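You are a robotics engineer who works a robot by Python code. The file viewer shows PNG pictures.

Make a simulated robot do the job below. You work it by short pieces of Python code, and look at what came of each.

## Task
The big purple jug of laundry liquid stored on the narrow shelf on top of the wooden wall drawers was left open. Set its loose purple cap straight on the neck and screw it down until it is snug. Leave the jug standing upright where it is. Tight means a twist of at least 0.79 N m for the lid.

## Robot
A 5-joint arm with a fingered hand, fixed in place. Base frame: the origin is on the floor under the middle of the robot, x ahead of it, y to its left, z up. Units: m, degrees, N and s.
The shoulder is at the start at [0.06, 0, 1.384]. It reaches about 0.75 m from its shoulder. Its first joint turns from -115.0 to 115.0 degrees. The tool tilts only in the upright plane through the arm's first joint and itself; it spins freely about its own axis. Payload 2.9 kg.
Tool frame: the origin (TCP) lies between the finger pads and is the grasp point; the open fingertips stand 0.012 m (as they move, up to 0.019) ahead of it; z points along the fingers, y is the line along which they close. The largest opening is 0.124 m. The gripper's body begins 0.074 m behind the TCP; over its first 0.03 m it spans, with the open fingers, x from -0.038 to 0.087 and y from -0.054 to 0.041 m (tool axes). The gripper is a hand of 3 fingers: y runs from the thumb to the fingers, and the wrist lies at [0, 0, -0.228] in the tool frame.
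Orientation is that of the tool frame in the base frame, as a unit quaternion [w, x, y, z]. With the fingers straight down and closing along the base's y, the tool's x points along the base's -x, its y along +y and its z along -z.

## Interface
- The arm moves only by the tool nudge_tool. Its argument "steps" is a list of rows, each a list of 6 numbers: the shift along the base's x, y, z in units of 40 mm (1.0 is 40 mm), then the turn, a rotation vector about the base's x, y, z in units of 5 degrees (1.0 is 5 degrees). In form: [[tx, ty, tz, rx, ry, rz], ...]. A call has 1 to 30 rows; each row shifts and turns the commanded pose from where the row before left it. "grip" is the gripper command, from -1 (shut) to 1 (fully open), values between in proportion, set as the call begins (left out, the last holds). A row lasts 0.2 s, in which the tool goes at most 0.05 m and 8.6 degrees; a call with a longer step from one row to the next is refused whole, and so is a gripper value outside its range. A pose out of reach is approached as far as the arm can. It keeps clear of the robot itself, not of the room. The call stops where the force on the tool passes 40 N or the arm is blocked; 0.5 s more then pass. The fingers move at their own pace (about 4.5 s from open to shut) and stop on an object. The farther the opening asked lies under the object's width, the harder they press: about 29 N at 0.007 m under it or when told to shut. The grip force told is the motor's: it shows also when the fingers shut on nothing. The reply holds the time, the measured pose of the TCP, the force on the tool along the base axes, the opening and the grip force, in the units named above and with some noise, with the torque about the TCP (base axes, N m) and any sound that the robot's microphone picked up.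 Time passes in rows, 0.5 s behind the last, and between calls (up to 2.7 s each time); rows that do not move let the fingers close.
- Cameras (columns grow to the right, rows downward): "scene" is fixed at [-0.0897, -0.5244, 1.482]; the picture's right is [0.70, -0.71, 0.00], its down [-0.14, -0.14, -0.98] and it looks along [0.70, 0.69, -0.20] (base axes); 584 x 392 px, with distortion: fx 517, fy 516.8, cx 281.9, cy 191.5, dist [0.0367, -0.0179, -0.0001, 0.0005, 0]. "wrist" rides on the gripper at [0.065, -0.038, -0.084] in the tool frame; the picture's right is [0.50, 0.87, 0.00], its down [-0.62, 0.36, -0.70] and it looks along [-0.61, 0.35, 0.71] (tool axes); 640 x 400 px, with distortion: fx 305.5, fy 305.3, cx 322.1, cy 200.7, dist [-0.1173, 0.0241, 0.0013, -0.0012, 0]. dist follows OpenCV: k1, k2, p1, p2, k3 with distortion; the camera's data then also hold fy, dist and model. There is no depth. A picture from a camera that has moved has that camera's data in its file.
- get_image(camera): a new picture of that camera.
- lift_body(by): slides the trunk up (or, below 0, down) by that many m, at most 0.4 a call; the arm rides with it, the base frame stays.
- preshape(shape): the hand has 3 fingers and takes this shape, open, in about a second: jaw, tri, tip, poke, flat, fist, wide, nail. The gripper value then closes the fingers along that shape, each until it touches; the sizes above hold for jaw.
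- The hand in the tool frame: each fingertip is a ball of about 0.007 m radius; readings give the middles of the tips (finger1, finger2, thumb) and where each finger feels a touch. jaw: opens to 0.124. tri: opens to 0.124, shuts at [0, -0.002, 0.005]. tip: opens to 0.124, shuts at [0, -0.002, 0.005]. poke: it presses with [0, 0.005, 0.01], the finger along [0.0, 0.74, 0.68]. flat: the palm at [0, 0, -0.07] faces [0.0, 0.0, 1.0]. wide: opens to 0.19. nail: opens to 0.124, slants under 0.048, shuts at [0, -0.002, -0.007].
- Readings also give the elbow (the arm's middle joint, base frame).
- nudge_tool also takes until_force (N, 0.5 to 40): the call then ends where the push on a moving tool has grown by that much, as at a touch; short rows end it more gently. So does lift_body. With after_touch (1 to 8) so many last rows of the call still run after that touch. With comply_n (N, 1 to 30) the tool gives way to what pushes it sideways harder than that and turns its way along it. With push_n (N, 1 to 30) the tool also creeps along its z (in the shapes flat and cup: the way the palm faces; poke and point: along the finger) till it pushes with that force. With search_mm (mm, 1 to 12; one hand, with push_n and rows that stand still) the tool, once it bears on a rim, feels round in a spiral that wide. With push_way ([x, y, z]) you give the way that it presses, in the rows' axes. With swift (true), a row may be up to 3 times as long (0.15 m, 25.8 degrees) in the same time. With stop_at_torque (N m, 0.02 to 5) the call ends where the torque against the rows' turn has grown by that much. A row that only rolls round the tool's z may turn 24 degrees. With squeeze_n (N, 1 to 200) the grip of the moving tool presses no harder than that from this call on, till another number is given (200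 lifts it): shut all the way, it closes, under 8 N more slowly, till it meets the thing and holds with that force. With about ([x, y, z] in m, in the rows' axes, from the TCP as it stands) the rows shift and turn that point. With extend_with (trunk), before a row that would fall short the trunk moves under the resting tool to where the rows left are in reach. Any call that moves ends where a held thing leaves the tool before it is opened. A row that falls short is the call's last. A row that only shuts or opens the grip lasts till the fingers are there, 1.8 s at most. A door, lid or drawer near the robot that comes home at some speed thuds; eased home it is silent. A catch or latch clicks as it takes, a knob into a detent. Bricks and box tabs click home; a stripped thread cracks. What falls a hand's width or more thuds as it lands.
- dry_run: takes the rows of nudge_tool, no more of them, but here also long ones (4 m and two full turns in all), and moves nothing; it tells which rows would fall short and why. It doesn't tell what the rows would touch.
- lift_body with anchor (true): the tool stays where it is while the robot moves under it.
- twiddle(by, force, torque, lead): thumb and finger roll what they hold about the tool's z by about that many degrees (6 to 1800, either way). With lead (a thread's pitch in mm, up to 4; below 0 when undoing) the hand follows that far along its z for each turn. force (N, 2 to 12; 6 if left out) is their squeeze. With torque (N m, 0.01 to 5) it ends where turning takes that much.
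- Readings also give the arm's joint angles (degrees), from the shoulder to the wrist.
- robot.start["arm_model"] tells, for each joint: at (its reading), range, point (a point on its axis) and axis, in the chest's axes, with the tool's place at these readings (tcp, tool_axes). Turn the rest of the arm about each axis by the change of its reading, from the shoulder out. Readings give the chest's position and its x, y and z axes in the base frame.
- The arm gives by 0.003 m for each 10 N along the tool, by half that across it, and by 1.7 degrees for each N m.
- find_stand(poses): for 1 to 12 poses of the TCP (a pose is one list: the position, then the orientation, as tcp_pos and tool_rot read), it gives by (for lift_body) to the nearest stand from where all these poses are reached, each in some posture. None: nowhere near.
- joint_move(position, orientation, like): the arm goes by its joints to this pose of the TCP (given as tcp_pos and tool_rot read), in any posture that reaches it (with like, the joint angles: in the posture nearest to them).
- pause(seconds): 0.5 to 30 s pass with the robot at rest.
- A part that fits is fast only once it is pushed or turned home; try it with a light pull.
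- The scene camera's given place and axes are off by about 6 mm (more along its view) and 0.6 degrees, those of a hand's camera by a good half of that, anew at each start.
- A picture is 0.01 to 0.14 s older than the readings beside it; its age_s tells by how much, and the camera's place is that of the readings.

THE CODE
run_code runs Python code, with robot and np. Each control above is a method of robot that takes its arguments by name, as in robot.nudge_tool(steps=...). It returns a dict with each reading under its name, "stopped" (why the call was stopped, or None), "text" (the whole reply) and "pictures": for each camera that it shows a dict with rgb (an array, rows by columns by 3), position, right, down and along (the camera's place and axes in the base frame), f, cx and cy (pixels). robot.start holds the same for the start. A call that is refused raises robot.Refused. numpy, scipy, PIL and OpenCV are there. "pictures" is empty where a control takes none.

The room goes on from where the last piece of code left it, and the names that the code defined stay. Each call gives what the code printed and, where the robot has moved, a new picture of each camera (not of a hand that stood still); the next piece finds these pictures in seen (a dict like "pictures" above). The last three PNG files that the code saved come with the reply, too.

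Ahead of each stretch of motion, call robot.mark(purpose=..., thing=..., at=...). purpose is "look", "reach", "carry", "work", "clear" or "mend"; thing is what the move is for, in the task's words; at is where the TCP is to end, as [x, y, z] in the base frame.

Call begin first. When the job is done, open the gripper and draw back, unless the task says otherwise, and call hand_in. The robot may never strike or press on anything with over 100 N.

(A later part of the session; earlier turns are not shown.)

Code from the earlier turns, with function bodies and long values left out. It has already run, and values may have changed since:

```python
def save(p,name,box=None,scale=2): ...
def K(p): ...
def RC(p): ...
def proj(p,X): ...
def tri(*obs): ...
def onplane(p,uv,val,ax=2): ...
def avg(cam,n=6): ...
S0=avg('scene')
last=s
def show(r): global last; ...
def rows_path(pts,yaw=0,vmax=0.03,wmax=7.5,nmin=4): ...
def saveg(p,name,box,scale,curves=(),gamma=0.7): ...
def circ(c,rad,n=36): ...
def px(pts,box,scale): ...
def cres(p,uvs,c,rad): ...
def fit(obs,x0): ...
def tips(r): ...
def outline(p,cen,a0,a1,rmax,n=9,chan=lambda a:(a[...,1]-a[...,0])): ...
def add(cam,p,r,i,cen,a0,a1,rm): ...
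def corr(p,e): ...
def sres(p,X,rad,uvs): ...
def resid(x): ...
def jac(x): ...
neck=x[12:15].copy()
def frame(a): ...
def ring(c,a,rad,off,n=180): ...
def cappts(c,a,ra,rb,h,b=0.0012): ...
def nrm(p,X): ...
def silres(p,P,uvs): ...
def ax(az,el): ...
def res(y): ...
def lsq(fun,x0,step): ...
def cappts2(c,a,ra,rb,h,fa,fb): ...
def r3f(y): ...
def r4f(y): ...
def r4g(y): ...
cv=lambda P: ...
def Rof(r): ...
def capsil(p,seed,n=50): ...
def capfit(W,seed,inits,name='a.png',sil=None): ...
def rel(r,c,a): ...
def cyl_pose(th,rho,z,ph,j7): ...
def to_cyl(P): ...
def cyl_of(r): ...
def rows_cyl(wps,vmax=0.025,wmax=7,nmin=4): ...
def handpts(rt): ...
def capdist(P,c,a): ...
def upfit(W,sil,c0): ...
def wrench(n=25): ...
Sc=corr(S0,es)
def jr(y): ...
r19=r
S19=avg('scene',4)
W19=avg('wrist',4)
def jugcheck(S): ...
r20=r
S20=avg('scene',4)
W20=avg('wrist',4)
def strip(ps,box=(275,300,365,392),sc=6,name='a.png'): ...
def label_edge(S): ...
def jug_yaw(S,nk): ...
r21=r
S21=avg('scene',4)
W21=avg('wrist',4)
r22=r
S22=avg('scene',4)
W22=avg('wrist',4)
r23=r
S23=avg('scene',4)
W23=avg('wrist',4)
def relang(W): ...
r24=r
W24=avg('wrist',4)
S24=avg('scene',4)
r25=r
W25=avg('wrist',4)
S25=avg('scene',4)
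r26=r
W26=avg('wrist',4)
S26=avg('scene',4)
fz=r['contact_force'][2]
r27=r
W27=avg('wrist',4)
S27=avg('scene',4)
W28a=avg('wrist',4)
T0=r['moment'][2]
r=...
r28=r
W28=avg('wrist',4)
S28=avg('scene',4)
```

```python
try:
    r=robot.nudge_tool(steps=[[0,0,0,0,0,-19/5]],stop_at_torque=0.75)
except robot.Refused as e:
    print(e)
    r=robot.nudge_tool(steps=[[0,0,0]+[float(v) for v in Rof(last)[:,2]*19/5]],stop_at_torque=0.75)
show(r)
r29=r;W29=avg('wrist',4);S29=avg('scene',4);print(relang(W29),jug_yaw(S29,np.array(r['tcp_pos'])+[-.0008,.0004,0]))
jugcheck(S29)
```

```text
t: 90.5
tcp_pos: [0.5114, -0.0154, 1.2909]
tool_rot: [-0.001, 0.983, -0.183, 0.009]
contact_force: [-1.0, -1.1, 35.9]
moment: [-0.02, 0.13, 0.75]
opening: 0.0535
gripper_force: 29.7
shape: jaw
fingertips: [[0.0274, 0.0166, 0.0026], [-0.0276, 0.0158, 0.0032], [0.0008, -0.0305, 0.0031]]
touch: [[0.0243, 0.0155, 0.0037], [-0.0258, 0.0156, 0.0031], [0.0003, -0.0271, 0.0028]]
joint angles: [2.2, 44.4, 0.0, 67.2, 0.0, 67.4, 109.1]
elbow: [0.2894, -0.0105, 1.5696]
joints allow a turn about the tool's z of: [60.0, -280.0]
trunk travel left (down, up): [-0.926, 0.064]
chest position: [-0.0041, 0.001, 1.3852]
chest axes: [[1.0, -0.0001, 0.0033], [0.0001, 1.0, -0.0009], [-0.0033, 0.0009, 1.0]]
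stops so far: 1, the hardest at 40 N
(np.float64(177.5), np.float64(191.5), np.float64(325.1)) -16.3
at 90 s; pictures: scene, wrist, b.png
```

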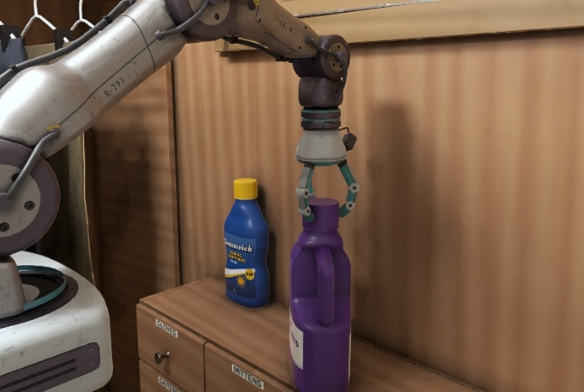

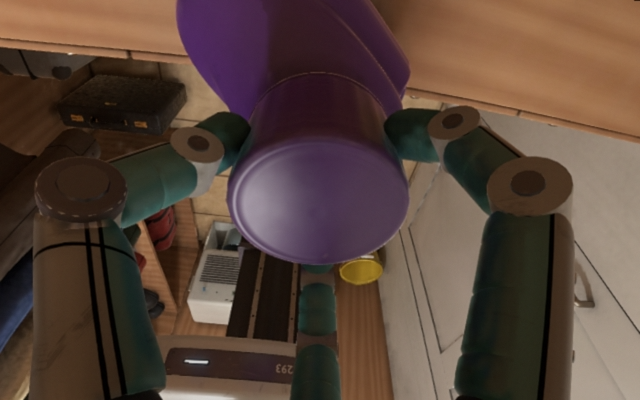

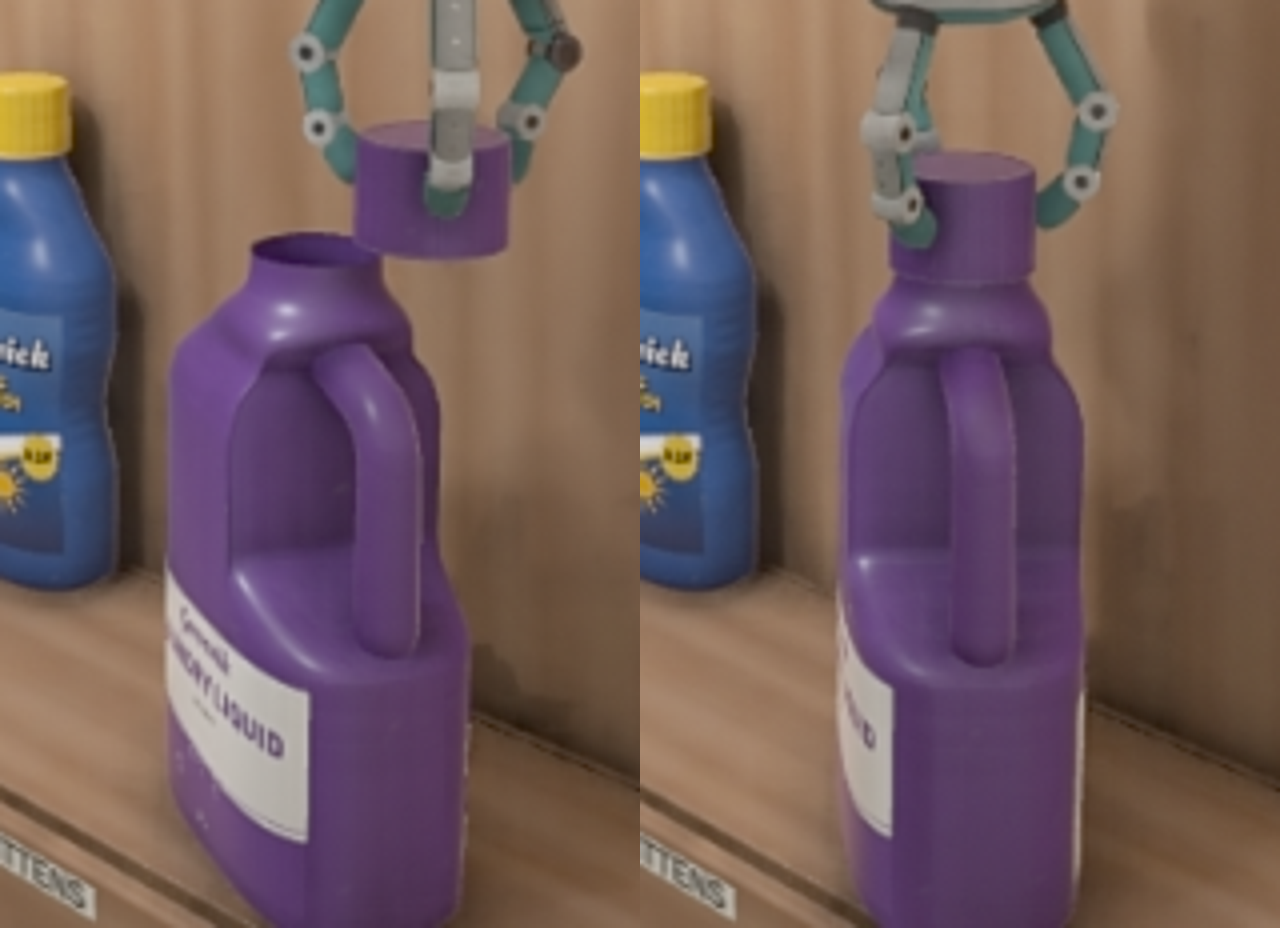

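```python
robot.mark(purpose='mend',thing='purple jug',at=[0.511,-0.016,1.294])
r=robot.nudge_tool(steps=[[0,0,0.002/.04,0,0,1.5/5]]*2+[[-0.0003/.04,0,v/40,0,0,0.15/5] for v in (4.5,4.5,4,3)]); show(r)
fz=r['contact_force'][2]
if r['stopped'] is None and -11<fz<5:
    dz=float(np.clip((fz+4)*0.00045,-0.002,0.004))
    w=np.array([0.3,1.5,3,3.5,3.5,3,1.5]);w=w/w.sum()
    rows=[[-0.001*k/.04,0,0,0,0,16.5*k/5] for k in w];rows[0][2]=dz/.04
    r=robot.nudge_tool(steps=rows,stop_at_torque=0.45); show(r)
r30=r;W30=avg('wrist',4);S30=avg('scene',4)
def cap_u(S):
    a=np.asarray(S['rgb'],float);g=(a[...,2]-a[...,1])[228:233,292:350].mean(0);d=np.diff(g);o=[]
    for sg in (1,-1):
        i=np.argmax(sg*d);w=np.clip(sg*d[i-2:i+3],0,None);o.append(292.5+(np.arange(i-2,i+3)*w).sum()/w.sum())
    return np.mean(o)
def yaw2(S): return jug_yaw(S,neck+Sc['right']*(cap_u(S)-cap_u(S0))*0.8/517)
for n,(rr,S,W) in dict(a19=(r19,S19,W19),a20=(r20,S20,W20),a21=(r21,S21,W21),a22=(r22,S22,W22),a23=(r23,S23,W23),a24=(r24,S24,W24),a25=(r25,S25,W25),a26=(r26,S26,W26),a27=(r27,S27,W27),a28=(r28,S28,W28),a29=(r29,S29,W29),a30=(r30,S30,W30)).items():
    R=Rof(rr);h=-np.degrees(np.arctan2(R[1,0],R[0,0]))+90
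    print(n,rr['moment'][2],'jug',yaw2(S),'cap on jug',round(h+yaw2(S)-(relang(W)[2]-322)/1.1,1))
jugcheck(S30)
```

```text
t: 92.0
tcp_pos: [0.5129, -0.0179, 1.2945]
tool_rot: [0.0, 0.986, -0.165, 0.005]
contact_force: [-2.9, 0.1, -5.0]
moment: [-0.04, 0.14, 0.01]
opening: 0.0533
gripper_force: 29.2
shape: jaw
fingertips: [[0.0269, 0.0166, 0.0038], [-0.0287, 0.0174, 0.0038], [0.0008, -0.0305, 0.0031]]
touch: [[0.0244, 0.0137, 0.0047], [-0.0263, 0.0147, 0.0042], [0.0005, -0.0267, 0.0028]]
joint angles: [2.3, 43.6, 0.0, 67.4, 0.0, 68.4, 106.6]
elbow: [0.2857, -0.005, 1.5748]
joints allow a turn about the tool's z of: [60.0, -270.0]
trunk travel left (down, up): [-0.926, 0.064]
chest position: [0.0021, 0.0007, 1.3836]
chest axes: [[1.0, -0.0001, -0.0011], [0.0001, 1.0, -0.0009], [0.0011, 0.0009, 1.0]]
stops so far: 1, the hardest at 40 N
t: 94.1
tcp_pos: [0.5125, -0.0167, 1.295]
tool_rot: [0.0, 1.0, -0.027, 0.006]
contact_force: [-0.3, 0.4, -1.2]
moment: [-0.04, 0.03, -0.18]
opening: 0.0533
gripper_force: 28.9
shape: jaw
fingertips: [[0.0269, 0.0166, 0.0038], [-0.0287, 0.0174, 0.0038], [0.0008, -0.0305, 0.0031]]
touch: [[0.0238, 0.0134, 0.0043], [-0.0263, 0.0149, 0.0042], [-0.0007, -0.0272, 0.0035]]
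joint angles: [2.2, 43.4, 0.0, 68.0, 0.0, 67.9, 90.8]
elbow: [0.2856, -0.0093, 1.5729]
joints allow a turn about the tool's z of: [80.0, -260.0]
trunk travel left (down, up): [-0.926, 0.064]
chest position: [0.002, 0.0006, 1.3839]
chest axes: [[1.0, -0.0001, -0.001], [0.0001, 1.0, -0.0009], [0.001, 0.0009, 1.0]]
stops so far: 1, the hardest at 40 N
a19 0.08 jug -1.7 cap on jug 78.4
a20 -0.06 jug -14.3 cap on jug 83.9
a21 0.64 jug -14.3 cap on jug 85.9
a22 0.74 jug -17.8 cap on jug 88.2
a23 0.81 jug -21.4 cap on jug 90.0
a24 0.19 jug -22.5 cap on jug 89.5
a25 -0.07 jug 9.4 cap on jug 89.5
a26 0.05 jug 8.0 cap on jug 89.0
a27 0.77 jug -1.8 cap on jug 89.9
a28 0.15 jug -2.7 cap on jug 89.6
a29 0.75 jug -17.3 cap on jug 91.0
a30 -0.18 jug -2.3 cap on jug 90.8
at 94 s; pictures: scene, wrist, b.png
```

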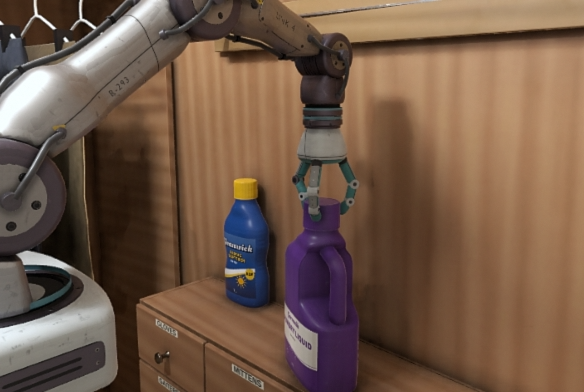

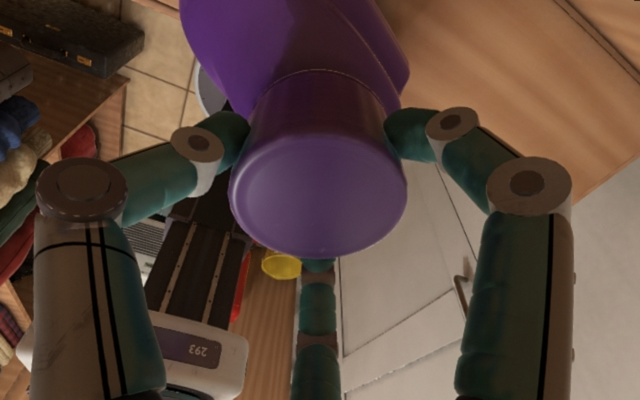

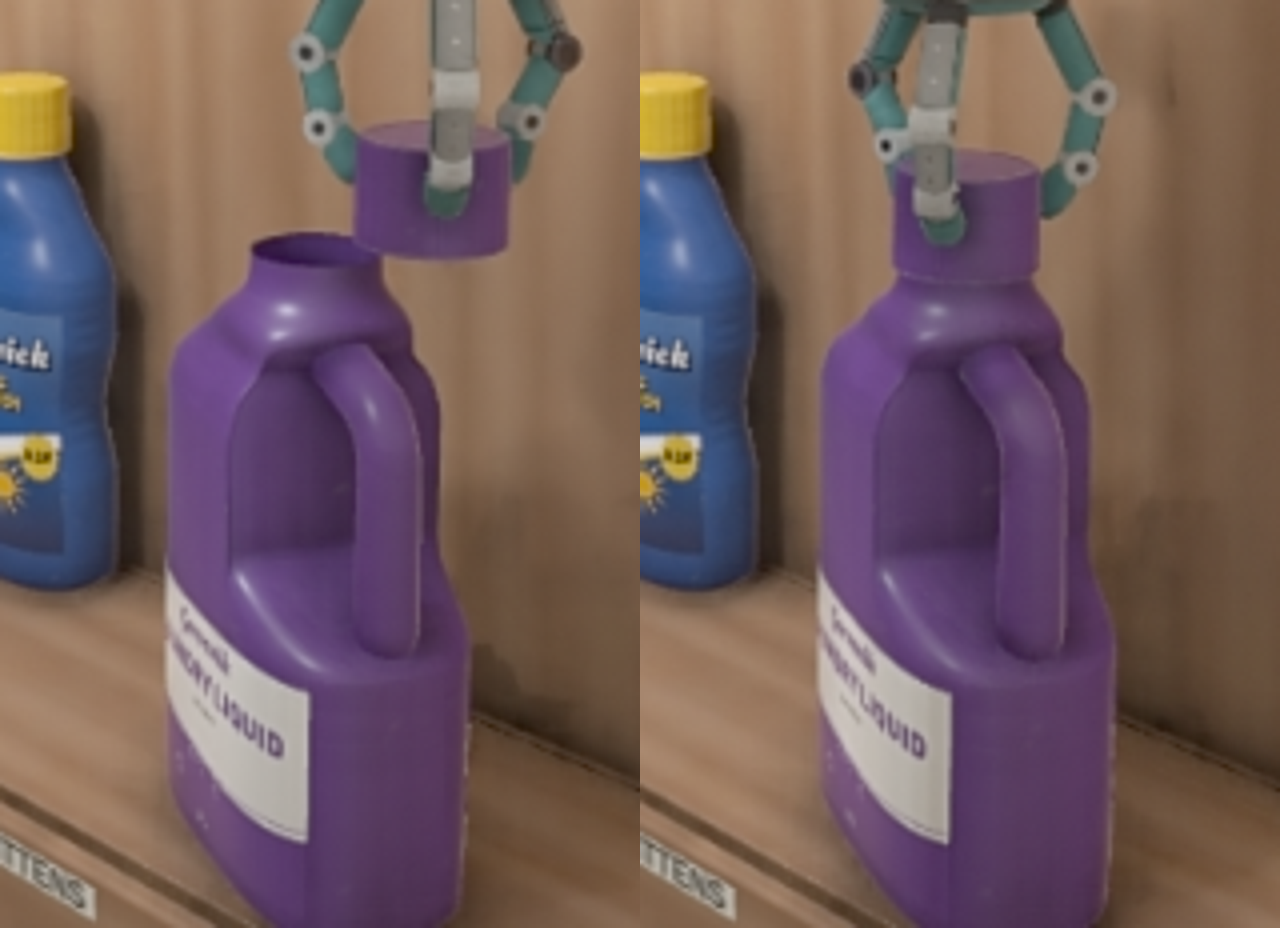

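```python
E=[0.36,-0.02,1.40]
robot.mark(purpose='clear',thing='purple cap',at=E)
r=robot.nudge_tool(steps=[[0]*6],grip=0.7); show(r)
assert r['opening']>0.09
p=np.array(r['tcp_pos'])
r=robot.nudge_tool(steps=rows_path([p,[p[0]-.002,p[1],1.322],[p[0]-.012,p[1],1.344],[0.46,-0.018,1.365],E],vmax=0.018)); show(r)
S31=avg('scene');W31=avg('wrist')
strip([S0,S31],box=(215,165,375,392),sc=4,name='a.png');saveg(S31,'b.png',(280,180,360,250),12)
print(yaw2(S31),(cap_u(S31)-cap_u(S0))*0.8/517)
```

```text
t: 95.7
tcp_pos: [0.5126, -0.0166, 1.2954]
tool_rot: [0.001, 1.0, -0.022, 0.006]
contact_force: [0.4, 0.2, 0.8]
mean force: [-0.08, -0.08, -0.16]
moment: [-0.01, 0.03, -0.02]
opening: 0.103
gripper_force: 0.1
shape: jaw
fingertips: [[0.052, 0.0298, 0.0048], [-0.0519, 0.0302, 0.0046], [0.0003, -0.0591, 0.0045]]
joint angles: [2.3, 43.4, 0.0, 67.9, 0.0, 68.0, 90.3]
elbow: [0.2856, -0.0093, 1.5729]
joints allow a turn about the tool's z of: [80.0, -260.0]
trunk travel left (down, up): [-0.926, 0.064]
chest position: [0.002, 0.0008, 1.3839]
chest axes: [[1.0, 0.0, -0.001], [0.0, 1.0, -0.001], [0.001, 0.001, 1.0]]
stops so far: 1, the hardest at 40 N
t: 99.8
tcp_pos: [0.3598, -0.02, 1.4007]
tool_rot: [0.001, 1.0, -0.021, 0.009]
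contact_force: [0.1, 0.0, -0.3]
moment: [0.0, 0.0, -0.01]
opening: 0.103
gripper_force: 0.1
shape: jaw
fingertips: [[0.052, 0.0298, 0.0048], [-0.0519, 0.0302, 0.0046], [0.0003, -0.0591, 0.0045]]
joint angles: [4.2, 7.8, 0.0, 101.2, 0.0, 70.1, 88.3]
elbow: [0.1303, -0.0034, 1.6723]
joints allow a turn about the tool's z of: [80.0, -260.0]
trunk travel left (down, up): [-0.926, 0.064]
chest position: [-0.0002, 0.0015, 1.3844]
chest axes: [[1.0, 0.0, -0.0001], [0.0, 1.0, -0.001], [0.0001, 0.001, 1.0]]
stops so far: 1, the hardest at 40 N
-2.3 0.0018866309795246416
at 100 s; pictures: scene, wrist, a.png, b.png
```

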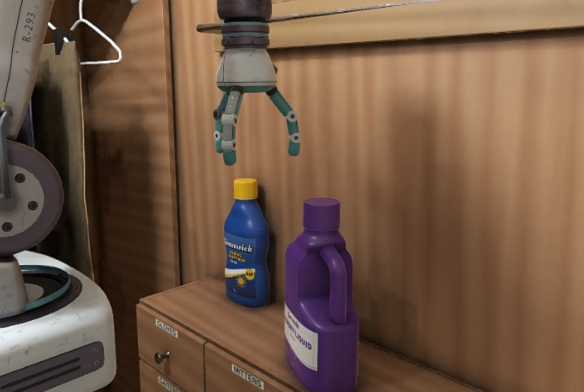

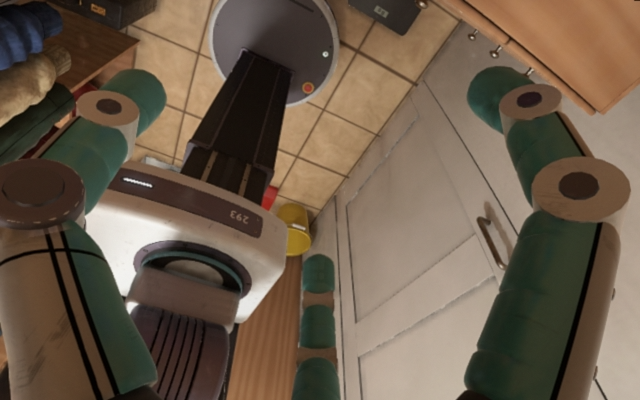

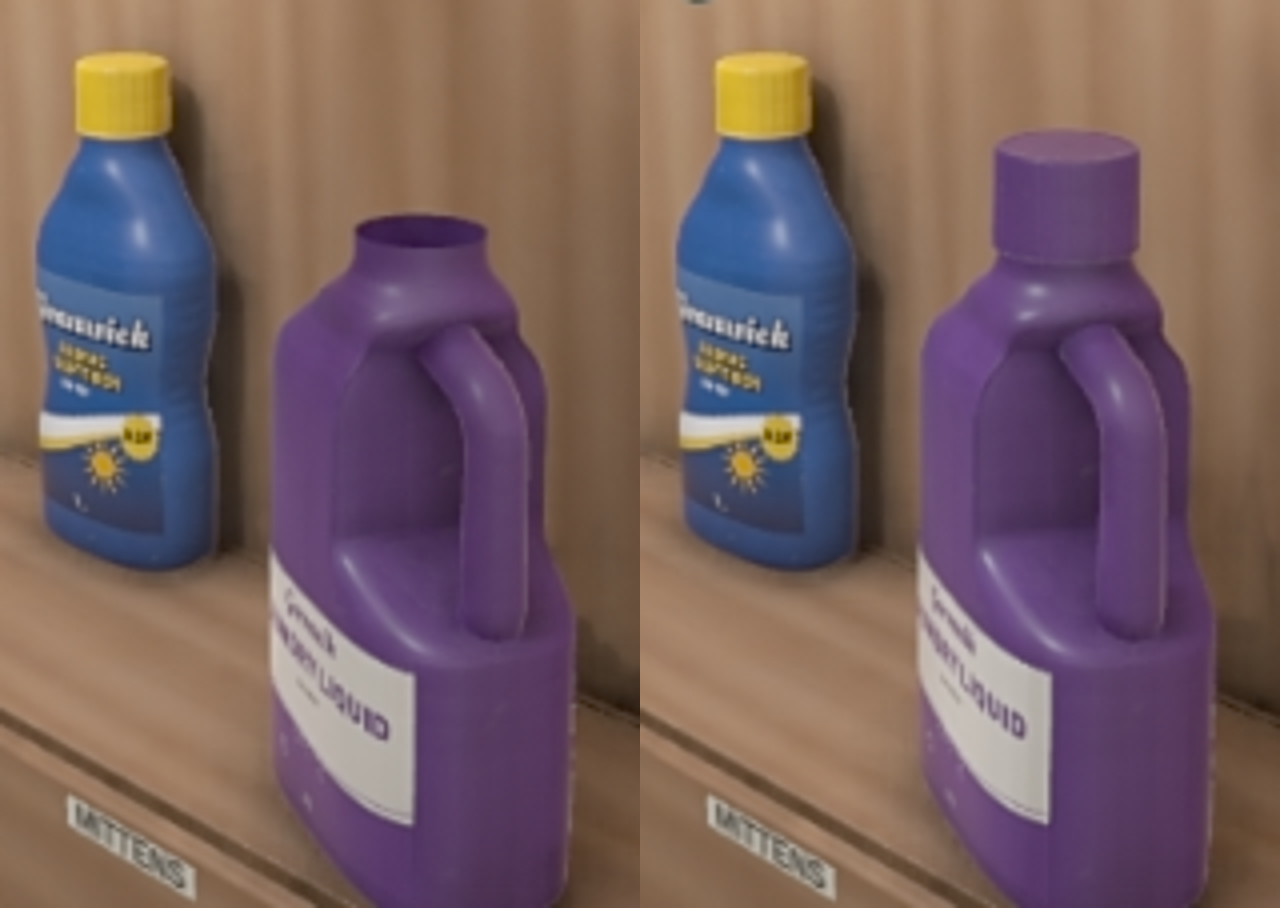

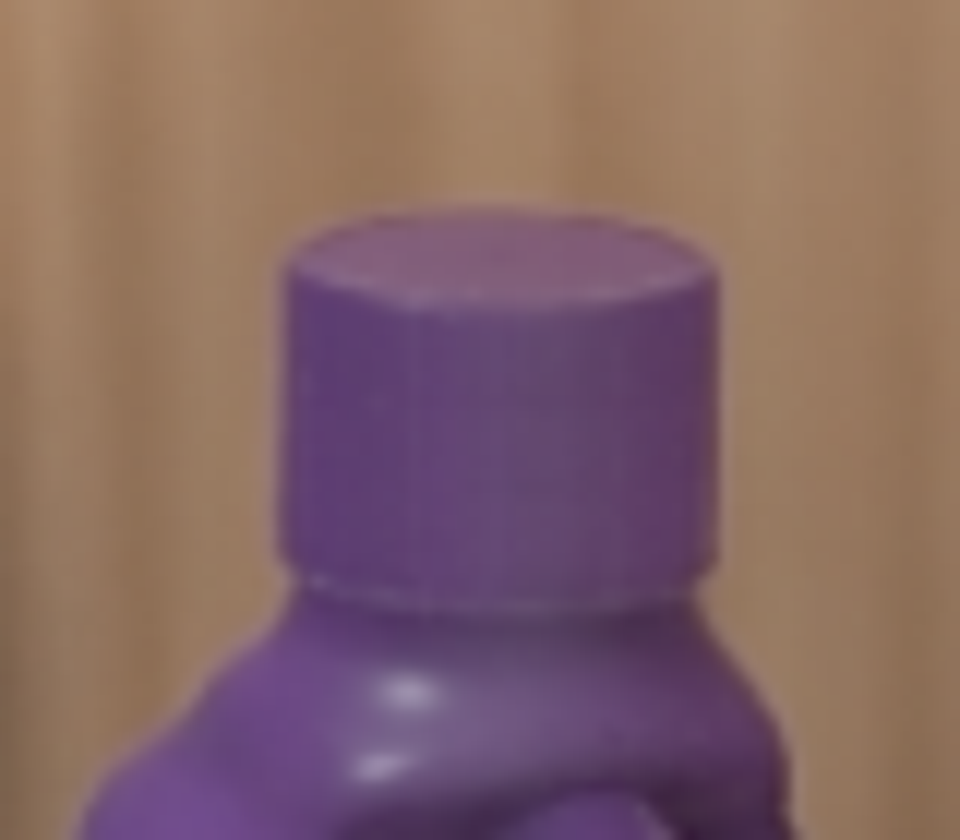

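Request:
hand_in()

```text
Handed in.
```

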